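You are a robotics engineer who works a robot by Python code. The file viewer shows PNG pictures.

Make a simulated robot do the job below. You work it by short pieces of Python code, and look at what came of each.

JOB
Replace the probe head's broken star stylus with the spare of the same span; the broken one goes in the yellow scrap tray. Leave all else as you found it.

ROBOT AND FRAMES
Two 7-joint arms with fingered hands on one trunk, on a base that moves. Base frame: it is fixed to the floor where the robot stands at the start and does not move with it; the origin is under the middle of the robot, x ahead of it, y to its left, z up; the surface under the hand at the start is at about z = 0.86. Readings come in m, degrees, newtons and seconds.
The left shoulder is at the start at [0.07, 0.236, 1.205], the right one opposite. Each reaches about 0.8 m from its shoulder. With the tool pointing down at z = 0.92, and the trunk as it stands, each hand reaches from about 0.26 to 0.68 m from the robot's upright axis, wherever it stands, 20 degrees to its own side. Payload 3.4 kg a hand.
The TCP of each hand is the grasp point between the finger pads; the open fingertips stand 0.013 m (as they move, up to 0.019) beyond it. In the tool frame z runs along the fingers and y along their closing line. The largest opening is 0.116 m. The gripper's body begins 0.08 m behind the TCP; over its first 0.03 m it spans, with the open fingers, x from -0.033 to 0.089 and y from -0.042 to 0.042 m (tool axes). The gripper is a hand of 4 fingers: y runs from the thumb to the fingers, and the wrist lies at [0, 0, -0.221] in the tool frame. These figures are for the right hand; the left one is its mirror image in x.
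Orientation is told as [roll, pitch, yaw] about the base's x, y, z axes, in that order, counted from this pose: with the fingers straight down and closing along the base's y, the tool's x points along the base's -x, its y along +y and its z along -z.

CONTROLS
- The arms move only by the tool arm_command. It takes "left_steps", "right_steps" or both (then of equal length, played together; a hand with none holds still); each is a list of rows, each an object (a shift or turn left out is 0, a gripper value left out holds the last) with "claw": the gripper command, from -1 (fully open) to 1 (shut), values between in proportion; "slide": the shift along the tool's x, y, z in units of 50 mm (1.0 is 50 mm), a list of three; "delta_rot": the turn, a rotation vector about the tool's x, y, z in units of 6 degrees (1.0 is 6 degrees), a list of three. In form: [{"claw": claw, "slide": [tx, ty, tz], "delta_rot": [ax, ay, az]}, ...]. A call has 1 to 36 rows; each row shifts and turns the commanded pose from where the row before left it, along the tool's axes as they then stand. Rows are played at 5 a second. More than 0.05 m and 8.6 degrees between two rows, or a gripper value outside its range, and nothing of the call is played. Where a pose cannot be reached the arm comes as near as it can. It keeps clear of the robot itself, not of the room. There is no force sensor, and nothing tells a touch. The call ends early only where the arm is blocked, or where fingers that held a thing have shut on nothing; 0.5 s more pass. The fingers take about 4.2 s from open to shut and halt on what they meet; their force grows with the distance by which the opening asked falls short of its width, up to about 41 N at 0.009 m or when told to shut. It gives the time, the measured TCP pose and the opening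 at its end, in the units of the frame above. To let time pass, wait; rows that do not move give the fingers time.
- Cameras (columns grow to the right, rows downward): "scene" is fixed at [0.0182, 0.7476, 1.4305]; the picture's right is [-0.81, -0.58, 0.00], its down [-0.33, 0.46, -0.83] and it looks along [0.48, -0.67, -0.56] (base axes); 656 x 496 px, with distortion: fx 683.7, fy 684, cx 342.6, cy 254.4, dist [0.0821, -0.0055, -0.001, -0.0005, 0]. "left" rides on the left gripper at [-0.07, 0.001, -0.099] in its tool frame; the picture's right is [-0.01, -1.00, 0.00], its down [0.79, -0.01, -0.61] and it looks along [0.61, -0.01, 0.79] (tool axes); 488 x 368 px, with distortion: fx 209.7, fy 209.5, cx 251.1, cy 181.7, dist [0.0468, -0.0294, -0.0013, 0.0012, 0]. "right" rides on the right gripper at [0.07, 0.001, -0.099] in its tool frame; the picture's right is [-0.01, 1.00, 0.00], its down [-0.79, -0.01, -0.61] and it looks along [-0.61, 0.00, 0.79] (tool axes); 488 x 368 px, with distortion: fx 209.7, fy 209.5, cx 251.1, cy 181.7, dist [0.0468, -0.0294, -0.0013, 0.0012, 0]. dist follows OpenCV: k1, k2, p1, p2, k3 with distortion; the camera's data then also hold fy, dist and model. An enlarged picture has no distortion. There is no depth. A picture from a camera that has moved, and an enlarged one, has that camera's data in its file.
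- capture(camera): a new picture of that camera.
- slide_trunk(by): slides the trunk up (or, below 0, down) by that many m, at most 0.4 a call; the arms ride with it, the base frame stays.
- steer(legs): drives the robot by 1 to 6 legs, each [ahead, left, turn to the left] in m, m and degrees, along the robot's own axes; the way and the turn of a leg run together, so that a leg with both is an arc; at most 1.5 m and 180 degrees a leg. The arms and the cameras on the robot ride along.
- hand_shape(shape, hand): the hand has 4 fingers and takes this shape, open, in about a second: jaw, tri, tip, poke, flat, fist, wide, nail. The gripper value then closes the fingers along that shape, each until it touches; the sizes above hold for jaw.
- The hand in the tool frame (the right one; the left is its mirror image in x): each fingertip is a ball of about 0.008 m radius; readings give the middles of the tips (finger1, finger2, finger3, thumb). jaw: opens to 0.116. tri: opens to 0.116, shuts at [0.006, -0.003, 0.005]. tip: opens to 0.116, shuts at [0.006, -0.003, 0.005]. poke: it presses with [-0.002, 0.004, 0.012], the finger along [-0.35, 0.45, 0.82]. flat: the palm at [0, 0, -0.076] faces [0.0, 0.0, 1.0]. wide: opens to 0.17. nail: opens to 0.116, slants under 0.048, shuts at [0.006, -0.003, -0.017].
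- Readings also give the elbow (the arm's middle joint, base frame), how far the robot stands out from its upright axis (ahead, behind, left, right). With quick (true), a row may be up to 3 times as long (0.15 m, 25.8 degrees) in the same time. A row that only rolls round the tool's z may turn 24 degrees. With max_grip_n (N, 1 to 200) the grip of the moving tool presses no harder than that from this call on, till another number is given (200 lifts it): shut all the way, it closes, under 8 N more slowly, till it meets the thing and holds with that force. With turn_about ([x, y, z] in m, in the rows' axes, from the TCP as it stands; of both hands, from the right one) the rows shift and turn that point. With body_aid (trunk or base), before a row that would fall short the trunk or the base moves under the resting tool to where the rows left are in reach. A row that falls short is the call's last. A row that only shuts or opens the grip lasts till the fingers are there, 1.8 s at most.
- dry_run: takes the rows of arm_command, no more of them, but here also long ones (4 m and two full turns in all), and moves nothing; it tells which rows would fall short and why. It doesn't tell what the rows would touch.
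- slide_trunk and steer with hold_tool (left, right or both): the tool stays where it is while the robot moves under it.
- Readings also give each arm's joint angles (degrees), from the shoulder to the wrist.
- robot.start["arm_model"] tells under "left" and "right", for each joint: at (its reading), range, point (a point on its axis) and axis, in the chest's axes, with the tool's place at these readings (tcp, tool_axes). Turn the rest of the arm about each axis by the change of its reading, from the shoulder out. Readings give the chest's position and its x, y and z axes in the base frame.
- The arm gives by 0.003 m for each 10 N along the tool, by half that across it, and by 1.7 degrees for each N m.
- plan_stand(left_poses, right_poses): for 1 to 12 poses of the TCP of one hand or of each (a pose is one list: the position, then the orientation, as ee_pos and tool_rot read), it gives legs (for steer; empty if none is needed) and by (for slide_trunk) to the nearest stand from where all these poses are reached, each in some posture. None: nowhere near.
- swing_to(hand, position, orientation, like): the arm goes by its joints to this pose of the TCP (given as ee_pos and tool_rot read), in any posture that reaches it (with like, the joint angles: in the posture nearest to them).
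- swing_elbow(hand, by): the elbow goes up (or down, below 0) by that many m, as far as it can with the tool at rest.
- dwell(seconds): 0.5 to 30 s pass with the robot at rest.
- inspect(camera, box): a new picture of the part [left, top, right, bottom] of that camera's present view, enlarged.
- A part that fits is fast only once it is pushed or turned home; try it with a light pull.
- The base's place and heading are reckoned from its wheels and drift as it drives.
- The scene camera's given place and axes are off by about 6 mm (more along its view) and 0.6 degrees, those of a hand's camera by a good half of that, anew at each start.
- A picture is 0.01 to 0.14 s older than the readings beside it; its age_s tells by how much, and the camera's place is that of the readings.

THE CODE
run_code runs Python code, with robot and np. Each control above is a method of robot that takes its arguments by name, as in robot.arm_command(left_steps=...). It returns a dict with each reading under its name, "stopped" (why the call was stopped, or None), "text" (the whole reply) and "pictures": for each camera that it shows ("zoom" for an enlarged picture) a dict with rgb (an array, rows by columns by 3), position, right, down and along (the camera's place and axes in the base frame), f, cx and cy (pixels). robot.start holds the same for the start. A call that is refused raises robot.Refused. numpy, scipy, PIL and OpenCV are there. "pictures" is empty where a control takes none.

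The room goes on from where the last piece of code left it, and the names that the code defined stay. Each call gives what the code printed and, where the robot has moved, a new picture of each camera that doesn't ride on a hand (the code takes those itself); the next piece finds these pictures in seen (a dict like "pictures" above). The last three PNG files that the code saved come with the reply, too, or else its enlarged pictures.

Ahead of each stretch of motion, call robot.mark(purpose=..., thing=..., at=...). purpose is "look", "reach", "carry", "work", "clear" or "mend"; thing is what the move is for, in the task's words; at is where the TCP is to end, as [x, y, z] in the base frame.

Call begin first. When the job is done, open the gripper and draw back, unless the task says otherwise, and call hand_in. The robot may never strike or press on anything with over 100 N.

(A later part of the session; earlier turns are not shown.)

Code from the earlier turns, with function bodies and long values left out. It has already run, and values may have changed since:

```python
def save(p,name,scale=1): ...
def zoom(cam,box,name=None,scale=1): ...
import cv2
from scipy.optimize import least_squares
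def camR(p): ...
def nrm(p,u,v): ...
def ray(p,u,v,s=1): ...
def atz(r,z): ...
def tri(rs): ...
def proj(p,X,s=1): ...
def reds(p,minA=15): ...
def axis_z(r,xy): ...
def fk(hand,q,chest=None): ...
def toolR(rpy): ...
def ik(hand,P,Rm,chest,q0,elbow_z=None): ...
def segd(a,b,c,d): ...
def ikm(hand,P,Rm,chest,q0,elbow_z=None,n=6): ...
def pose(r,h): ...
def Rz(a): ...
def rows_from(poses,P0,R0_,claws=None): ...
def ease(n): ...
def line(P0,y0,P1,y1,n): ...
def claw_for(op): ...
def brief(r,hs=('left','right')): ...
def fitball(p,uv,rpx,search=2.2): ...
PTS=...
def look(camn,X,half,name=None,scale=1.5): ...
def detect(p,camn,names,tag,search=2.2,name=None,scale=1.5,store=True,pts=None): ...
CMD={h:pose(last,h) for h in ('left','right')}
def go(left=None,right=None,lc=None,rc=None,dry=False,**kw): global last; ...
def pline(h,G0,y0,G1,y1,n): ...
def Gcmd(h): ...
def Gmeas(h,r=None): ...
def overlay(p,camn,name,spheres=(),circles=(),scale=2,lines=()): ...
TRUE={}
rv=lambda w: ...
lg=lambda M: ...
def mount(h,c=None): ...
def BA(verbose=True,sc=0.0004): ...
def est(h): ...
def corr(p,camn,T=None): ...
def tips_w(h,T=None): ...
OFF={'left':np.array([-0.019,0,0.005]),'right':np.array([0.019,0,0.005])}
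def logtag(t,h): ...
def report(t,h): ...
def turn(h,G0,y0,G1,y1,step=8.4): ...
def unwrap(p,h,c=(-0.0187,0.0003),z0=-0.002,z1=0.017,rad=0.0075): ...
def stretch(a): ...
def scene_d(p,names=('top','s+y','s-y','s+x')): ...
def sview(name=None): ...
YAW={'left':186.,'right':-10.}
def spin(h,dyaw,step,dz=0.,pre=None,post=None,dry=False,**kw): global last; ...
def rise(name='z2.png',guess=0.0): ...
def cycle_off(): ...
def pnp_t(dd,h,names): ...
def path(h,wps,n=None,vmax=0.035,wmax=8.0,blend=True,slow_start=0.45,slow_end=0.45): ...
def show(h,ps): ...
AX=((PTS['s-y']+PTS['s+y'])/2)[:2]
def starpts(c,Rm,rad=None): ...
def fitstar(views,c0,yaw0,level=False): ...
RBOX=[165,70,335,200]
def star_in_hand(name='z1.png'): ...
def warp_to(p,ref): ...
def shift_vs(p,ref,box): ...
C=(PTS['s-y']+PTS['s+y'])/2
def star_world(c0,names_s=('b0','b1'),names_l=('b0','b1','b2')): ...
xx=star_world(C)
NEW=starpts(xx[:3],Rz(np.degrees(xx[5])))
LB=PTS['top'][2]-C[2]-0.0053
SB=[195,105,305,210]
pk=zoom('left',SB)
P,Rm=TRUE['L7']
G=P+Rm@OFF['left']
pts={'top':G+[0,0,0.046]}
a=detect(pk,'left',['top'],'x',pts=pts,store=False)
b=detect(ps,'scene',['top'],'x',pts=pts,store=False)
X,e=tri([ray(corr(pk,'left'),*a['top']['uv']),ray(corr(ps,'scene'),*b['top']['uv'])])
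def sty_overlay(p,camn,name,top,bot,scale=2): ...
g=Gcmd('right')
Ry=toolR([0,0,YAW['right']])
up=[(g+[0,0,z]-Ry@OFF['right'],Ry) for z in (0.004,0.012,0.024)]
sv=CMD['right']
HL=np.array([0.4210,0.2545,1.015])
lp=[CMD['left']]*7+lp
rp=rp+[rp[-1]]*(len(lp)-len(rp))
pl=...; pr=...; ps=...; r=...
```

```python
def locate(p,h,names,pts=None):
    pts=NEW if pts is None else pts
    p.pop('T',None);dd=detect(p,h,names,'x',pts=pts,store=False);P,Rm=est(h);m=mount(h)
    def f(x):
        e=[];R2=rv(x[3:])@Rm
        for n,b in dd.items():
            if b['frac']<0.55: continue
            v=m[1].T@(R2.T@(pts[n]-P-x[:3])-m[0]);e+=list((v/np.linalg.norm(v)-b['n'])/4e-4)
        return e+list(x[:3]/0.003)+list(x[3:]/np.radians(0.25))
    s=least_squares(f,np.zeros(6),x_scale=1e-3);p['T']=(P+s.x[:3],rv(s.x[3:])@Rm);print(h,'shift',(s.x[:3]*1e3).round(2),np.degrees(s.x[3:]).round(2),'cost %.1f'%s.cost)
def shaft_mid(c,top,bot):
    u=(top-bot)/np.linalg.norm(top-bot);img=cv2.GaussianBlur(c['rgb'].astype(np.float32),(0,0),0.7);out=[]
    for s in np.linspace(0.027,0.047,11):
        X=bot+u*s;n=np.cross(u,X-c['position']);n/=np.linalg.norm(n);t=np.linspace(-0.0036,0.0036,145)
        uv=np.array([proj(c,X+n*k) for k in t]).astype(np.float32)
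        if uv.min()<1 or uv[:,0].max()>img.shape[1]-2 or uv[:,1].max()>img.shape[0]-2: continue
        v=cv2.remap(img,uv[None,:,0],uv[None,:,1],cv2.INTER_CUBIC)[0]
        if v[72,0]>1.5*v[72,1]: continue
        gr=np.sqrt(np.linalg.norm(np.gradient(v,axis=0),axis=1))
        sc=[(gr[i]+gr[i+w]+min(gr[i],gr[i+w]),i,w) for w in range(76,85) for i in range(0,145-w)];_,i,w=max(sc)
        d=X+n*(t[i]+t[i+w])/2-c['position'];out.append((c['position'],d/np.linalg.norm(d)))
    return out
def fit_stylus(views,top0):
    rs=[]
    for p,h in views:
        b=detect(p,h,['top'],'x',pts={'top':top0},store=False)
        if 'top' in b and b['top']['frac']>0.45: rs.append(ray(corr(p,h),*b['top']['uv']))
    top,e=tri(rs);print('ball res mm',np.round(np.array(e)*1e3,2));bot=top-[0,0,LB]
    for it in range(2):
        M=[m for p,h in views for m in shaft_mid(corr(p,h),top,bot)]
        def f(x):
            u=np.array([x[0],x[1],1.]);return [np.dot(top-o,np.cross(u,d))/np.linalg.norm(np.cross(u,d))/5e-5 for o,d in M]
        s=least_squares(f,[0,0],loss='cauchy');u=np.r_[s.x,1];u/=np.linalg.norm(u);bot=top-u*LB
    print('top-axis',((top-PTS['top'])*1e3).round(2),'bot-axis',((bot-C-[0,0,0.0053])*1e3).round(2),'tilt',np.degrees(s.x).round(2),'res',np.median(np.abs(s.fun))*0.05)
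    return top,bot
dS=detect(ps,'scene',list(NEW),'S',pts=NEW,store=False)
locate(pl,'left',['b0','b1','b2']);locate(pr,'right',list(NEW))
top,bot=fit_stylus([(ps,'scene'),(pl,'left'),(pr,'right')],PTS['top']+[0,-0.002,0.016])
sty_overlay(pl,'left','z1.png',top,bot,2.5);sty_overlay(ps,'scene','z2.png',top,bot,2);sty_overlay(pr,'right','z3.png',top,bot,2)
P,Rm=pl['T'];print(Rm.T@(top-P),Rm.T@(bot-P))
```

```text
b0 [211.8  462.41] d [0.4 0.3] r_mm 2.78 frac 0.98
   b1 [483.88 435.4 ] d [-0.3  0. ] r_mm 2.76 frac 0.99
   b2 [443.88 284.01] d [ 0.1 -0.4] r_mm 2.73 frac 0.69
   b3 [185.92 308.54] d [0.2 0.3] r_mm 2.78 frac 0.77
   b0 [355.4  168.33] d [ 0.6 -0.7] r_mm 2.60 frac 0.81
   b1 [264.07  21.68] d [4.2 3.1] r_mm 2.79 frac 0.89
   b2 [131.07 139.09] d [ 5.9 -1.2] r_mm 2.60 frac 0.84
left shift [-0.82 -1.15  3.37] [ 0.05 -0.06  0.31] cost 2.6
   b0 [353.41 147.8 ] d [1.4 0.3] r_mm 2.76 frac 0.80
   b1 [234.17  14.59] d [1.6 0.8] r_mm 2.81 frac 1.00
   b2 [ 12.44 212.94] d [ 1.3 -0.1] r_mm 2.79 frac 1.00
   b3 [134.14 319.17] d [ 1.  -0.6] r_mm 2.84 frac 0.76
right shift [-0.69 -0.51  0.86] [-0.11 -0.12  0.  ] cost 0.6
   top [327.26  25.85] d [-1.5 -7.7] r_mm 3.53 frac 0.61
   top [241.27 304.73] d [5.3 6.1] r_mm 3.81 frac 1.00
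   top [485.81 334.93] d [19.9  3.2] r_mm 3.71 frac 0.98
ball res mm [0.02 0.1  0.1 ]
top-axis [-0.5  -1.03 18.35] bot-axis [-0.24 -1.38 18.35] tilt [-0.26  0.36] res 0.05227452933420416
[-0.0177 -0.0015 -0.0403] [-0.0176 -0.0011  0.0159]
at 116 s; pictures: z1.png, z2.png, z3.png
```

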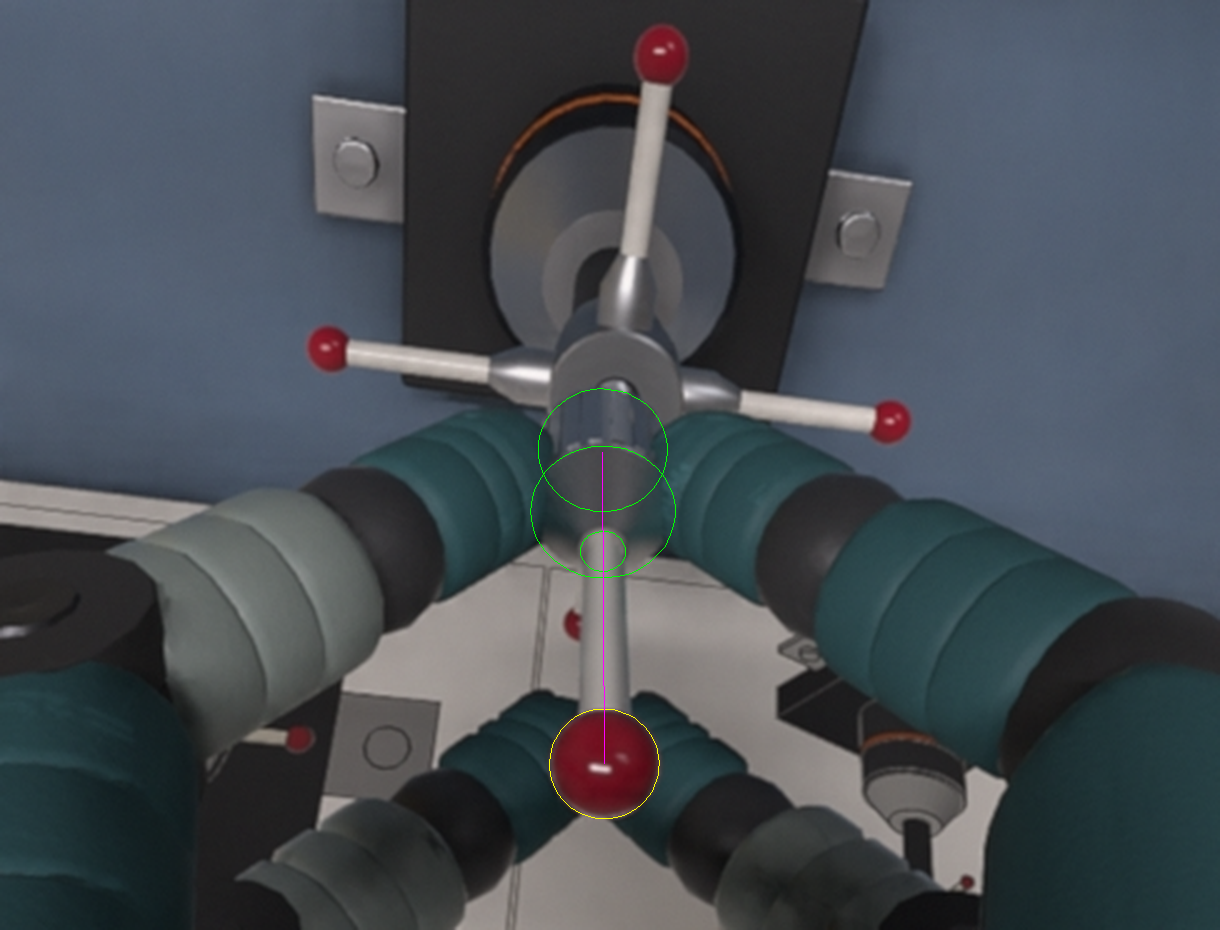

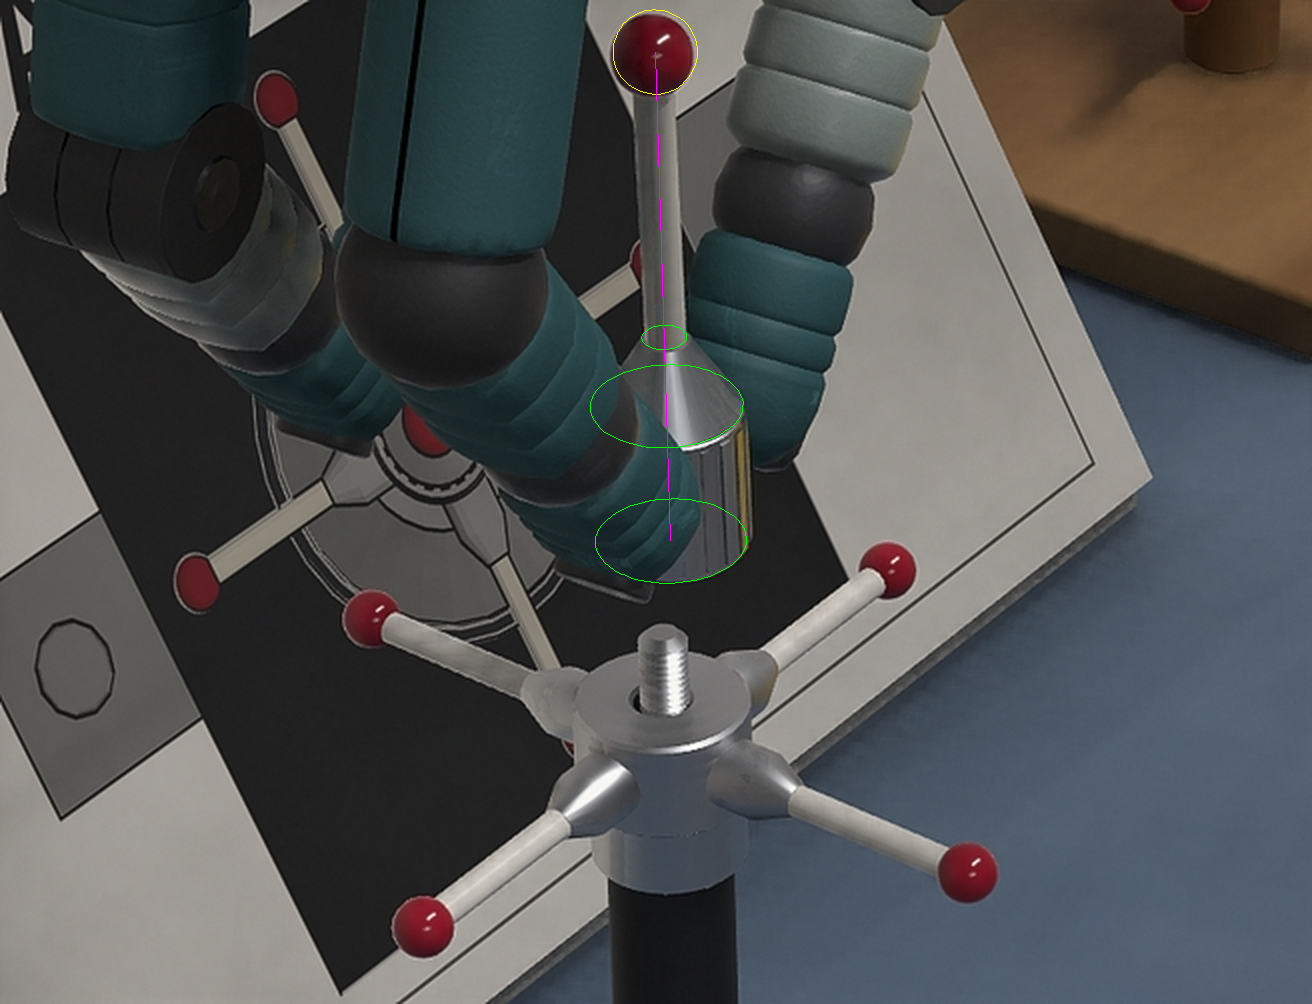

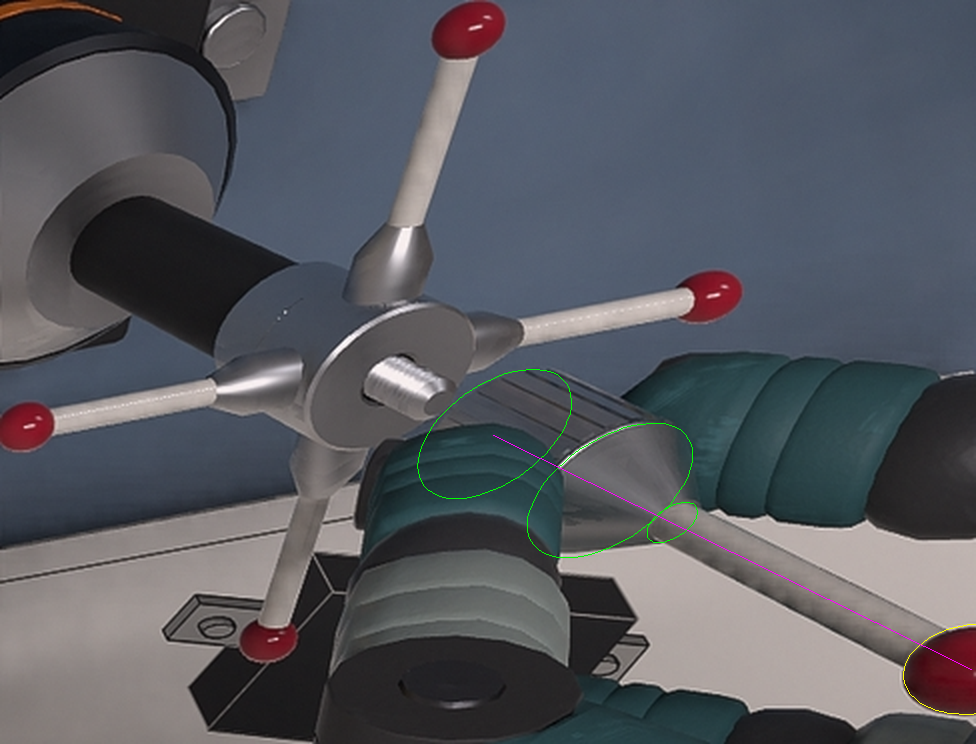

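```python
PRW=pr
g=Gcmd('left');Ry=toolR([0,0,186])
lp=[(g+[0.0004,0.00145,-z]-Ry@OFF['left'],Ry) for z in (0.003,0.006,0.008,0.0098,0.0112)]
robot.mark(purpose='carry',thing='centre stylus back onto the probe head',at=lp[-1][0].tolist())
r=go(lp);brief(r,['left'])
def sty_check(guess):
    global ps,pl,pr
    ps=sview();pl=look('left',[*AX,1.0],0.06);pr=look('right',[*AX,1.0],0.065)
    locate(pl,'left',list(NEW));locate(pr,'right',list(NEW))
    top,bot=fit_stylus([(ps,'scene'),(pl,'left'),(pr,'right')],PTS['top']+[0,0,guess*1e-3])
    P,Rm=pl['T'];print('in tool',Rm.T@(top-P),Rm.T@(bot-P))
    sty_overlay(ps,'scene','z2.png',top,bot,1.5);sty_overlay(pr,'right','z3.png',top,bot,2)
    return top,bot
top,bot=sty_check(7)
```

```text
t 117.7 stopped None chest [0.0531, 0.1003, 1.2046]
left [0.439, 0.2566, 1.0095] [0.0, 0.1, -173.4] op 0.0073 q [-42.3, 141.9, 44.1, 122.6, -63.4, 63.0, 159.4] elb [0.2893, 0.4898, 1.3612] 
   tips [[-0.0189, 0.0115, 0.0043], [0.0186, 0.0048, 0.0031], [0.0188, -0.0048, 0.0026], [-0.0192, -0.0119, 0.0043]]
   b0 [359.5  165.47] d [ 2.4 -2.2] r_mm 2.61 frac 0.80
   b1 [267.32  17.96] d [ 5.2 -0.7] r_mm 2.81 frac 0.86
   b2 [134.08 136.54] d [ 5.4 -3. ] r_mm 2.64 frac 0.82
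   b3 [236.04 244.37] d [ 2.3 -3.3] r_mm 2.25 frac 0.58
left shift [ 0.19 -1.11  2.1 ] [ 0.03 -0.05  0.36] cost 6.8
   b0 [352.09 150.36] d [ 1.5 -0.2] r_mm 2.73 frac 0.80
   b1 [241.18  26.79] d [1.4 0.5] r_mm 2.80 frac 1.00
   b2 [ 35.37 210.99] d [ 1.2 -0.3] r_mm 2.78 frac 1.00
   b3 none [147.4 310.4]
right shift [-0.38 -0.37  0.62] [-0.09 -0.06 -0.  ] cost 0.4
   top [318.64  83.03] d [-5.   4.6] r_mm 3.62 frac 0.58
   top [248.72 282.2 ] d [ 1.6 -0.5] r_mm 3.62 frac 0.97
   top [422.15 300.24] d [-5.   1.7] r_mm 3.71 frac 0.99
ball res mm [0.01 0.11 0.11]
top-axis [0.95 0.41 5.84] bot-axis [1.15 0.06 5.84] tilt [-0.2   0.35] res 0.06829164926171066
in tool [-0.0177 -0.0014 -0.0403] [-0.0176 -0.0011  0.016 ]
at 118 s; pictures: scene, z2.png, z3.png
```

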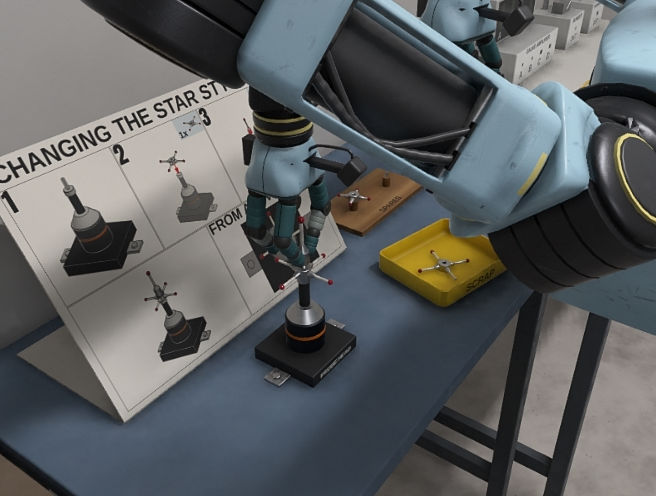

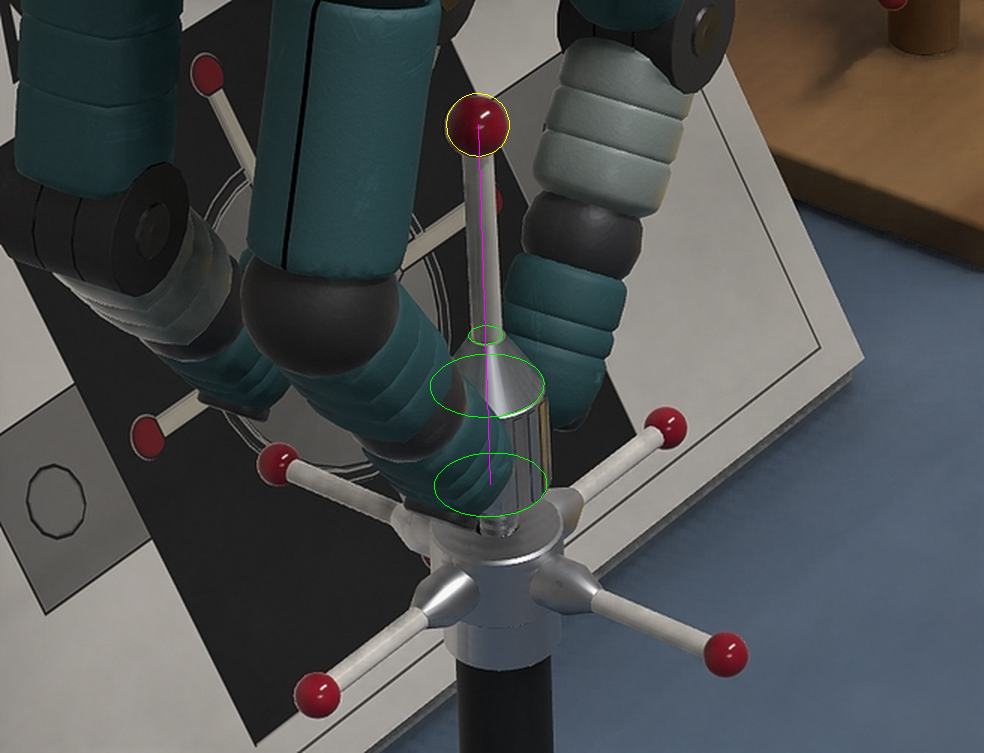

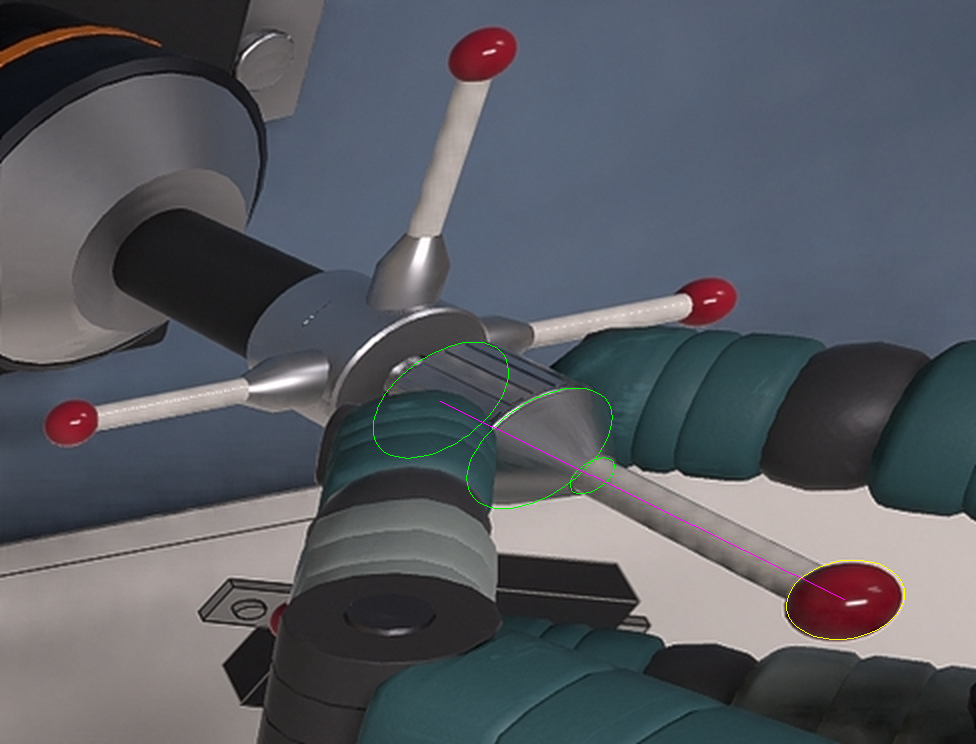

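```python
g=Gcmd('left')
lp=[(g+[-0.0009,0.0,-z]-Ry@OFF['left'],Ry) for z in (0.0005,0.0015,0.0025,0.0034)]
r=go(lp);brief(r,['left'])
top,bot=sty_check(3.5)
```

```text
t 119.1 stopped None chest [0.053, 0.1005, 1.2047]
left [0.4388, 0.2555, 1.0083] [-0.2, -0.2, -173.5] op 0.0073 q [-42.6, 142.1, 43.8, 122.7, -63.7, 62.6, 159.6] elb [0.29, 0.4855, 1.3606] 
   tips [[-0.0189, 0.0115, 0.0043], [0.0186, 0.0048, 0.0031], [0.0188, -0.0048, 0.0026], [-0.0192, -0.0119, 0.0043]]
   b0 [351.68 164.07] d [ 2.3 -3.5] r_mm 2.60 frac 0.81
   b1 [260.94  19.27] d [ 5.5 -2.2] r_mm 2.78 frac 0.88
   b2 [129.32 135.9 ] d [ 5.7 -4.2] r_mm 2.60 frac 0.84
   b3 none [227.5 245.5]
left shift [ 0.48 -1.28  2.51] [ 0.09 -0.04  0.27] cost 1.4
   b0 [351.71 150.51] d [ 1.1 -0. ] r_mm 2.71 frac 0.64
   b1 [240.63  27.09] d [0.8 0.8] r_mm 2.80 frac 1.00
   b2 [ 34.82 211.25] d [ 0.6 -0.1] r_mm 2.79 frac 1.00
   b3 none [147.4 310.4]
right shift [-0.46 -0.17  0.57] [-0.1  -0.06 -0.02] cost 0.5
   top [324.52  95.74] d [0.4 1.7] r_mm 3.66 frac 0.57
   top [240.97 271.46] d [-0.6 -2.1] r_mm 3.68 frac 0.99
   top [409.65 290.51] d [-1.5 -0.7] r_mm 3.72 frac 1.00
ball res mm [0.04 0.12 0.1 ]
top-axis [-0.07 -0.08  3.12] bot-axis [0.64 0.05 3.12] tilt [-0.72 -0.13] res 0.056405593384537
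in tool [-0.0181 -0.0012 -0.0406] [-0.0175 -0.0012  0.0157]
at 119 s; pictures: scene, z2.png, z3.png
```

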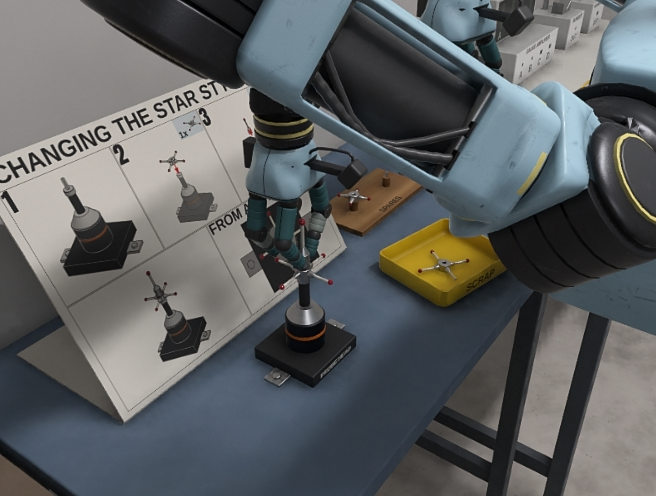

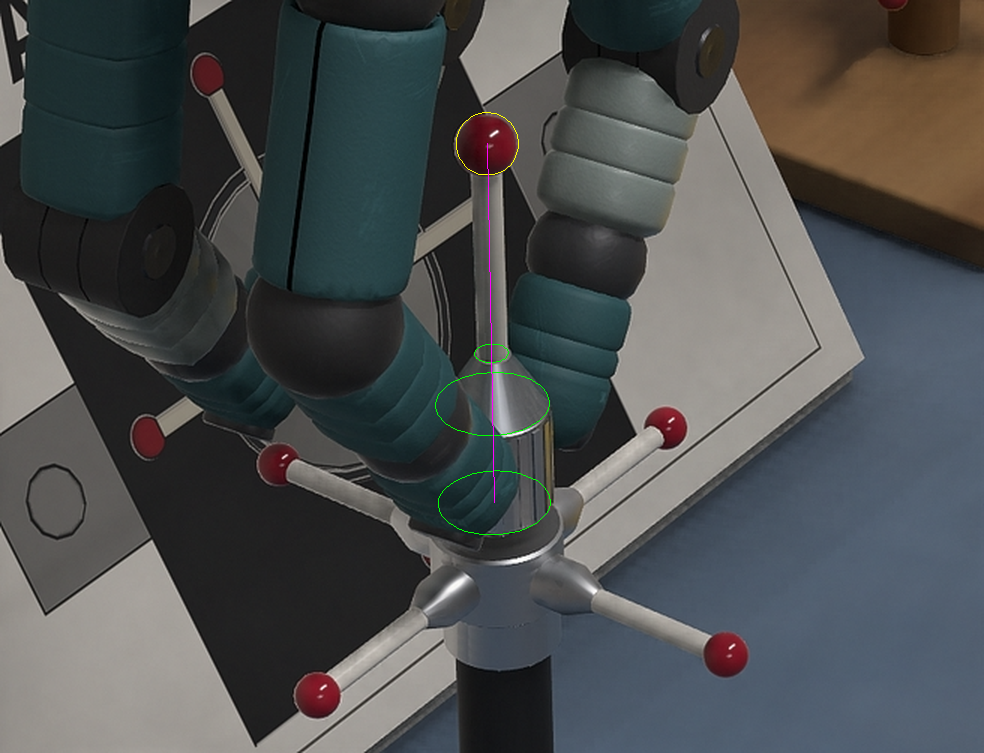

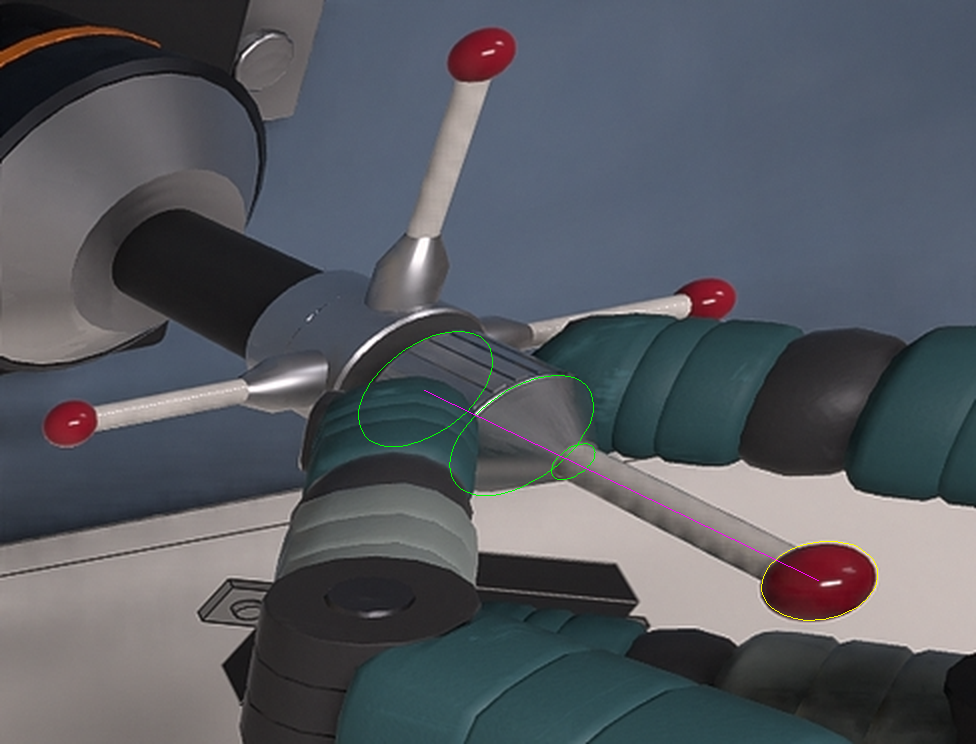

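```python
OFF['left']=np.array([-0.0182,-0.001,0.005])
if spin('left',-318,10,dz=-0.0009,dry=True):
    robot.mark(purpose='work',thing='centre stylus (screw on)',at=[0.434,0.269,1.006])
    r=spin('left',-318,10,dz=-0.0009,quick=True);brief(r,['left'])
def top_check(guess,name='z3.png'):
    global ps,pl,pr
    ps=sview('z2.png');pl=look('left',[*AX,1.0],0.06,'z1.png',2);pr=look('right',[*AX,1.0],0.065,name,2)
    locate(pl,'left',list(NEW));locate(pr,'right',list(NEW));rs=[]
    for p,h in ((ps,'scene'),(pl,'left'),(pr,'right')):
        b=detect(p,h,['top'],'x',pts={'top':PTS['top']+[0,0,guess*1e-3]},store=False)
        if 'top' in b and b['top']['frac']>0.45: rs.append(ray(corr(p,h),*b['top']['uv']))
    top,e=tri(rs);print('top-seat mm',((top-PTS['top'])*1e3).round(2),np.round(np.array(e)*1e3,2))
    P,Rm=pl['T'];print('pinch-axis',((P+Rm@np.array([-0.019,0,0.005])-C)*1e3).round(2))
    return (top-PTS['top'])*1e3
tc=top_check(2.4)
```

```text
every row is in reach
left fingertips at the last pose, as now bent (base frame): [[0.428, 0.247, 1.002], [0.449, 0.279, 1.003], [0.441, 0.286, 1.003], [0.411, 0.262, 1.002]]
t 126.3 stopped None chest [0.0536, 0.1013, 1.205]
left [0.4339, 0.2687, 1.0068] [0.1, -0.1, -131.2] op 0.0073 q [-51.9, 132.4, 54.1, 124.9, -72.5, 71.6, -154.9] elb [0.2868, 0.5261, 1.3176] 
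   tips [[-0.0189, 0.0115, 0.0043], [0.0186, 0.0048, 0.0031], [0.0188, -0.0048, 0.0026], [-0.0175, -0.0118, 0.0045]]
   b0 none [306.8 228.5]
   b1 [339.63  75.54] d [0.8 2.1] r_mm 2.73 frac 0.83
   b2 [159.22  59.12] d [6.2 0.7] r_mm 2.78 frac 0.87
   b3 none [164.3 219.4]
left shift [-0.11 -1.1   3.15] [-0.07 -0.05  0.47] cost 2.6
   b0 none [352.9 146. ]
   b1 [237.48  22.02] d [-4.4  0.4] r_mm 2.80 frac 1.00
   b2 [ 32.25 206.23] d [-3.8 -0.7] r_mm 2.80 frac 1.00
   b3 [144.8 305.3] d [-4.7 -0.8] r_mm 2.74 frac 0.62
right shift [-0.01  0.26  0.8 ] [ 0.01 -0.11  0.12] cost 0.3
   top none [324.3  99. ]
   top [240.9  273.89] d [0.2 0. ] r_mm 3.67 frac 0.99
   top [402.14 283.9 ] d [0.2 0.1] r_mm 3.72 frac 1.00
top-seat mm [-0.04 -0.01  2.47] [0.03 0.03]
pinch-axis [-0.3  -1.32 18.9 ]
at 126 s; pictures: scene, z2.png, z1.png, z3.png
```

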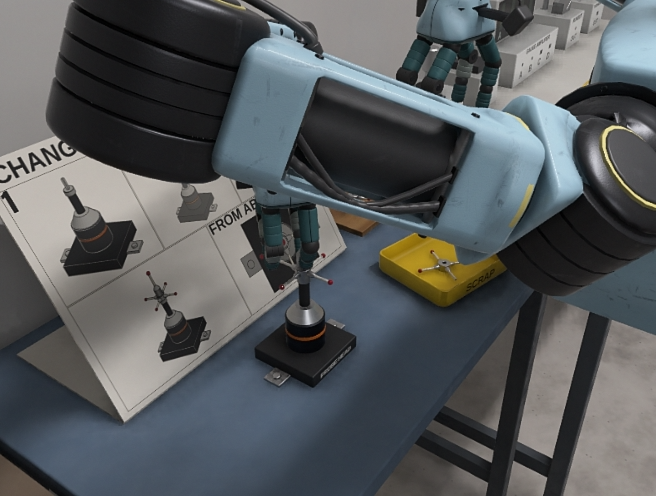

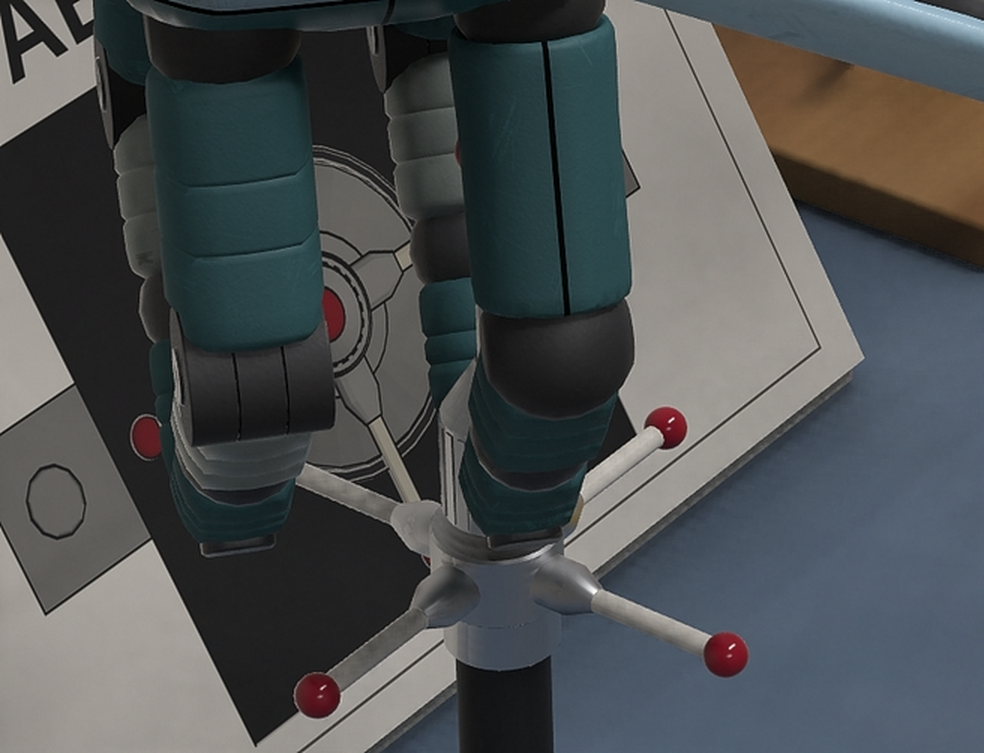

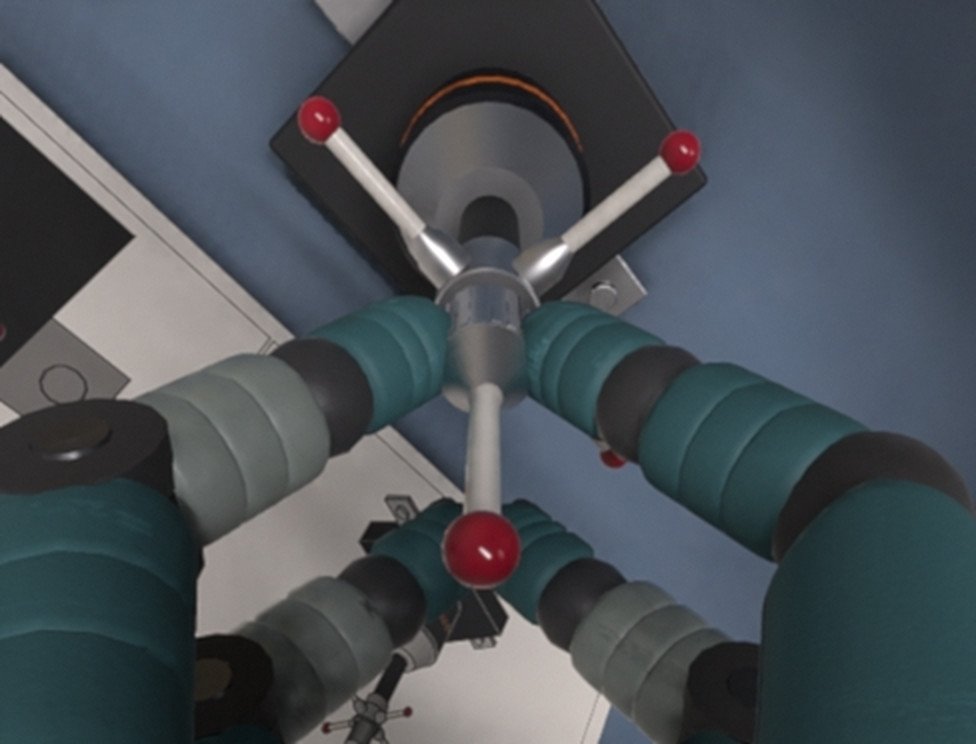

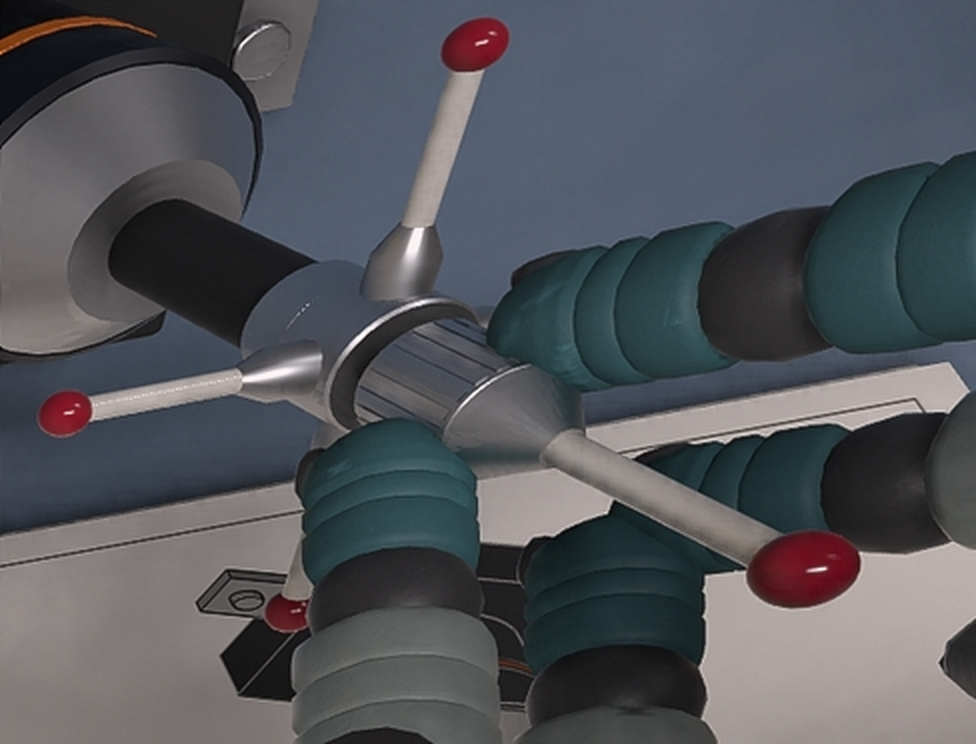

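```python
import io,contextlib
def quiet(f,*a,keep=(),**k):
    b=io.StringIO()
    with contextlib.redirect_stdout(b): r=f(*a,**k)
    for l in b.getvalue().splitlines():
        if any(s in l for s in keep): print(l)
    return r
HH=[tc[2]]
def cycle_on():
    robot.mark(purpose='work',thing='centre stylus (screw on)',at=[0.434,0.269,1.004+HH[-1]*1e-3])
    r=spin('left',318,15,pre=claw_for(0.028),quick=True)
    if r['stopped']: return False
    t=quiet(top_check,HH[-1],keep=('top-seat','pinch-'))
    if abs(t[2]-HH[-1])>0.3 or np.linalg.norm(t[:2])>0.6: return False
    r=spin('left',-318,10,dz=-0.0007,pre=1,quick=True);print(r['t'],r['left_tool_rot'],r['left_opening'],r['left_joint angles'])
    t=quiet(top_check,HH[-1]-0.7,keep=('top-seat','pinch-'));HH.append(t[2])
    return not r['stopped'] and 0.45<HH[-2]-HH[-1]<0.95
for k in range(2):
    if not cycle_on(): print('halt');break
print(HH);dS=detect(ps,'scene',list(NEW),'S',pts=NEW,store=False)
```

```text
top-seat mm [-0.17 -0.13  2.51] [0.02 0.06 0.08]
pinch-axis [-1.61 -0.7  18.73]
140.7 [-0.1, 0.0, -131.5] 0.0088 [-52.2, 132.5, 54.3, 124.8, -72.6, 71.8, -155.0]
top-seat mm [0.12 0.48 1.36] [0.16 0.16]
pinch-axis [-0.39 -1.46 17.51]
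halt
[np.float64(2.467568960391242), np.float64(1.3638914090883247)]
   b0 [211.47 463.12] d [0.1 1. ] r_mm 2.77 frac 1.00
   b1 [483.92 435.45] d [-0.2  0.1] r_mm 2.76 frac 0.97
   b2 [443.96 283.91] d [ 0.1 -0.5] r_mm 2.70 frac 0.65
   b3 none [185.7 308.2]
at 141 s; pictures: scene, z2.png, z1.png, z3.png
```

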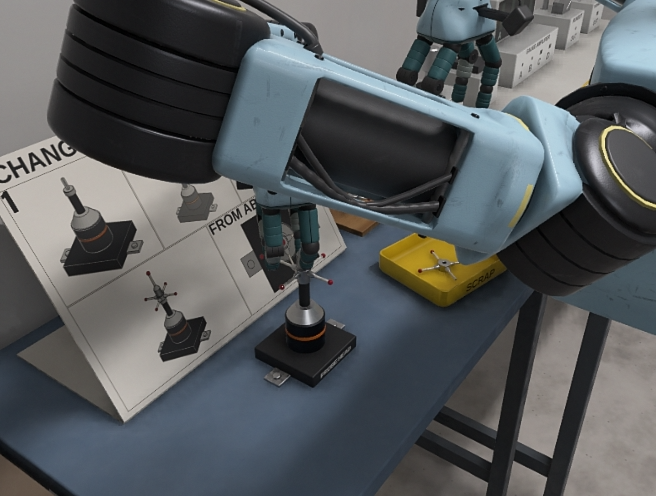

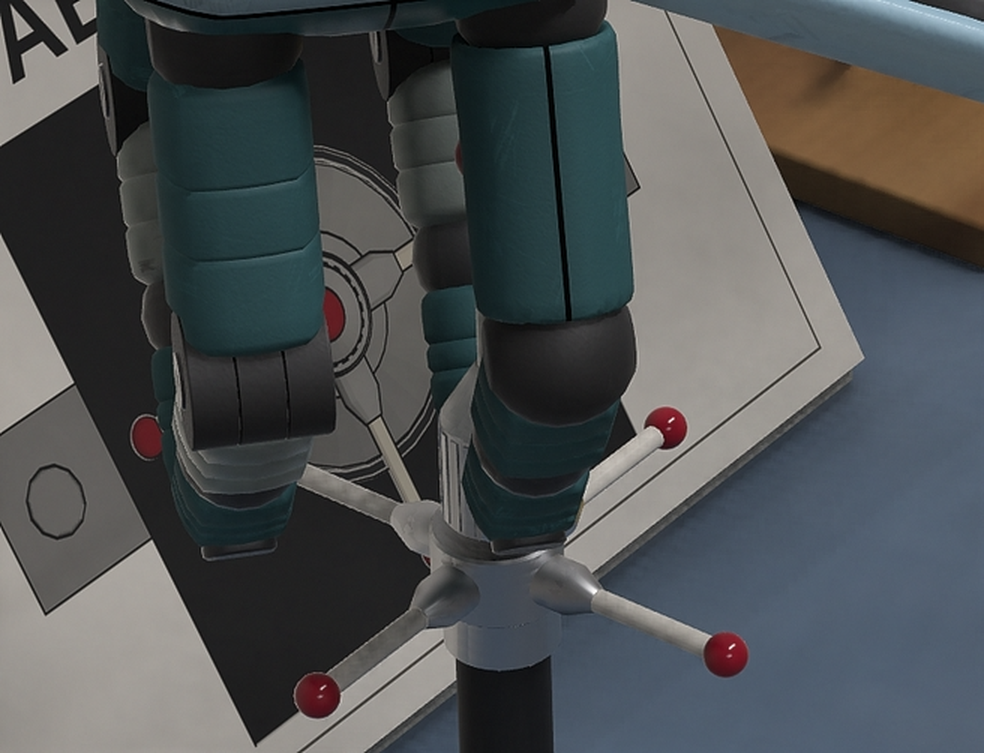

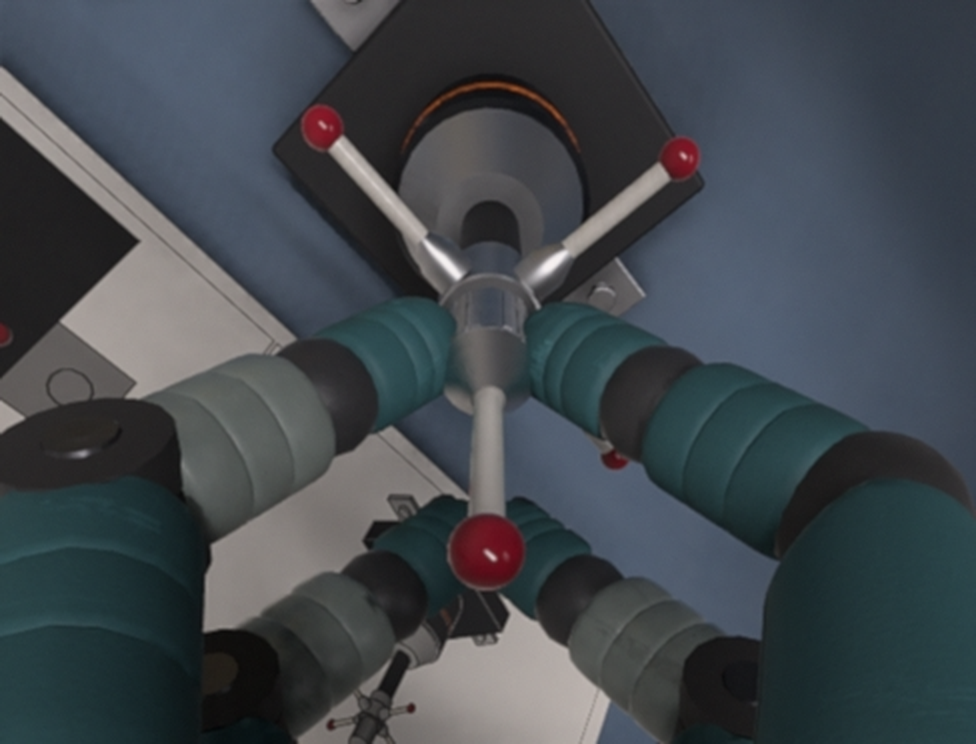

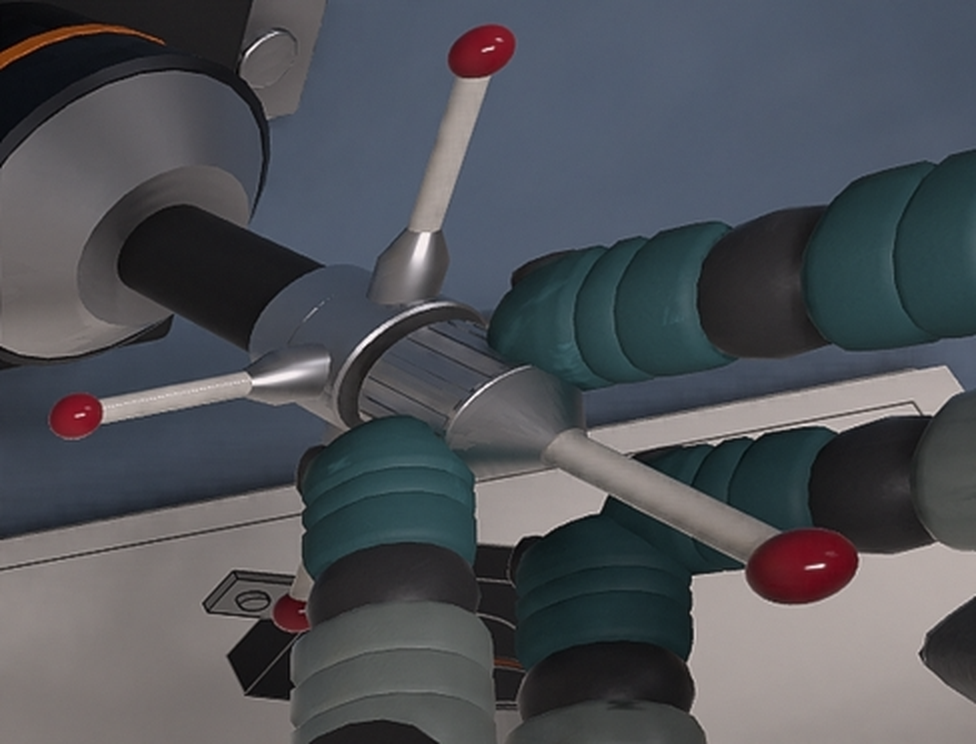

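```python
r=spin('left',318,15,pre=claw_for(0.028),quick=True)
t=quiet(top_check,1.8,keep=('top-seat','pinch-'));h=rise(guess=1.8)
if abs(h-1.8)<0.3:
    r=spin('left',-318,10,dz=-0.0007,pre=1,quick=True);print(r['t'],r['left_tool_rot'],r['left_opening'],r['left_joint angles'])
    r=spin('left',318,15,pre=claw_for(0.028),quick=True)
    t=quiet(top_check,1.1,keep=('top-seat','pinch-'));h=rise(guess=1.1)
dS=detect(ps,'scene',list(NEW),'S',pts=NEW,store=False)
```

```text
top-seat mm [-0.15 -0.1   1.83] [0.05 0.02 0.07]
pinch-axis [-1.34 -0.9  18.23]
rise mm 1.72 side px 0.5 frac 0.58
155.7 [0.2, -0.1, -131.9] 0.0079 [-52.7, 132.2, 54.7, 124.8, -73.0, 71.8, -155.3]
top-seat mm [-0.11 -0.07  1.17] [0.14 0.12 0.04]
pinch-axis [-1.01 -1.2  18.2 ]
rise mm 1.08 side px 1.1 frac 0.66
   b0 [211.77 462.77] d [0.4 0.6] r_mm 2.78 frac 1.00
   b1 [483.9 435.4] d [-0.2  0. ] r_mm 2.77 frac 0.94
   b2 [443.96 284.22] d [ 0.1 -0.2] r_mm 2.73 frac 0.72
   b3 [185.77 308.16] d [ 0.  -0.1] r_mm 2.71 frac 0.61
at 162 s; pictures: scene, z1.png, z3.png, z2.png
```

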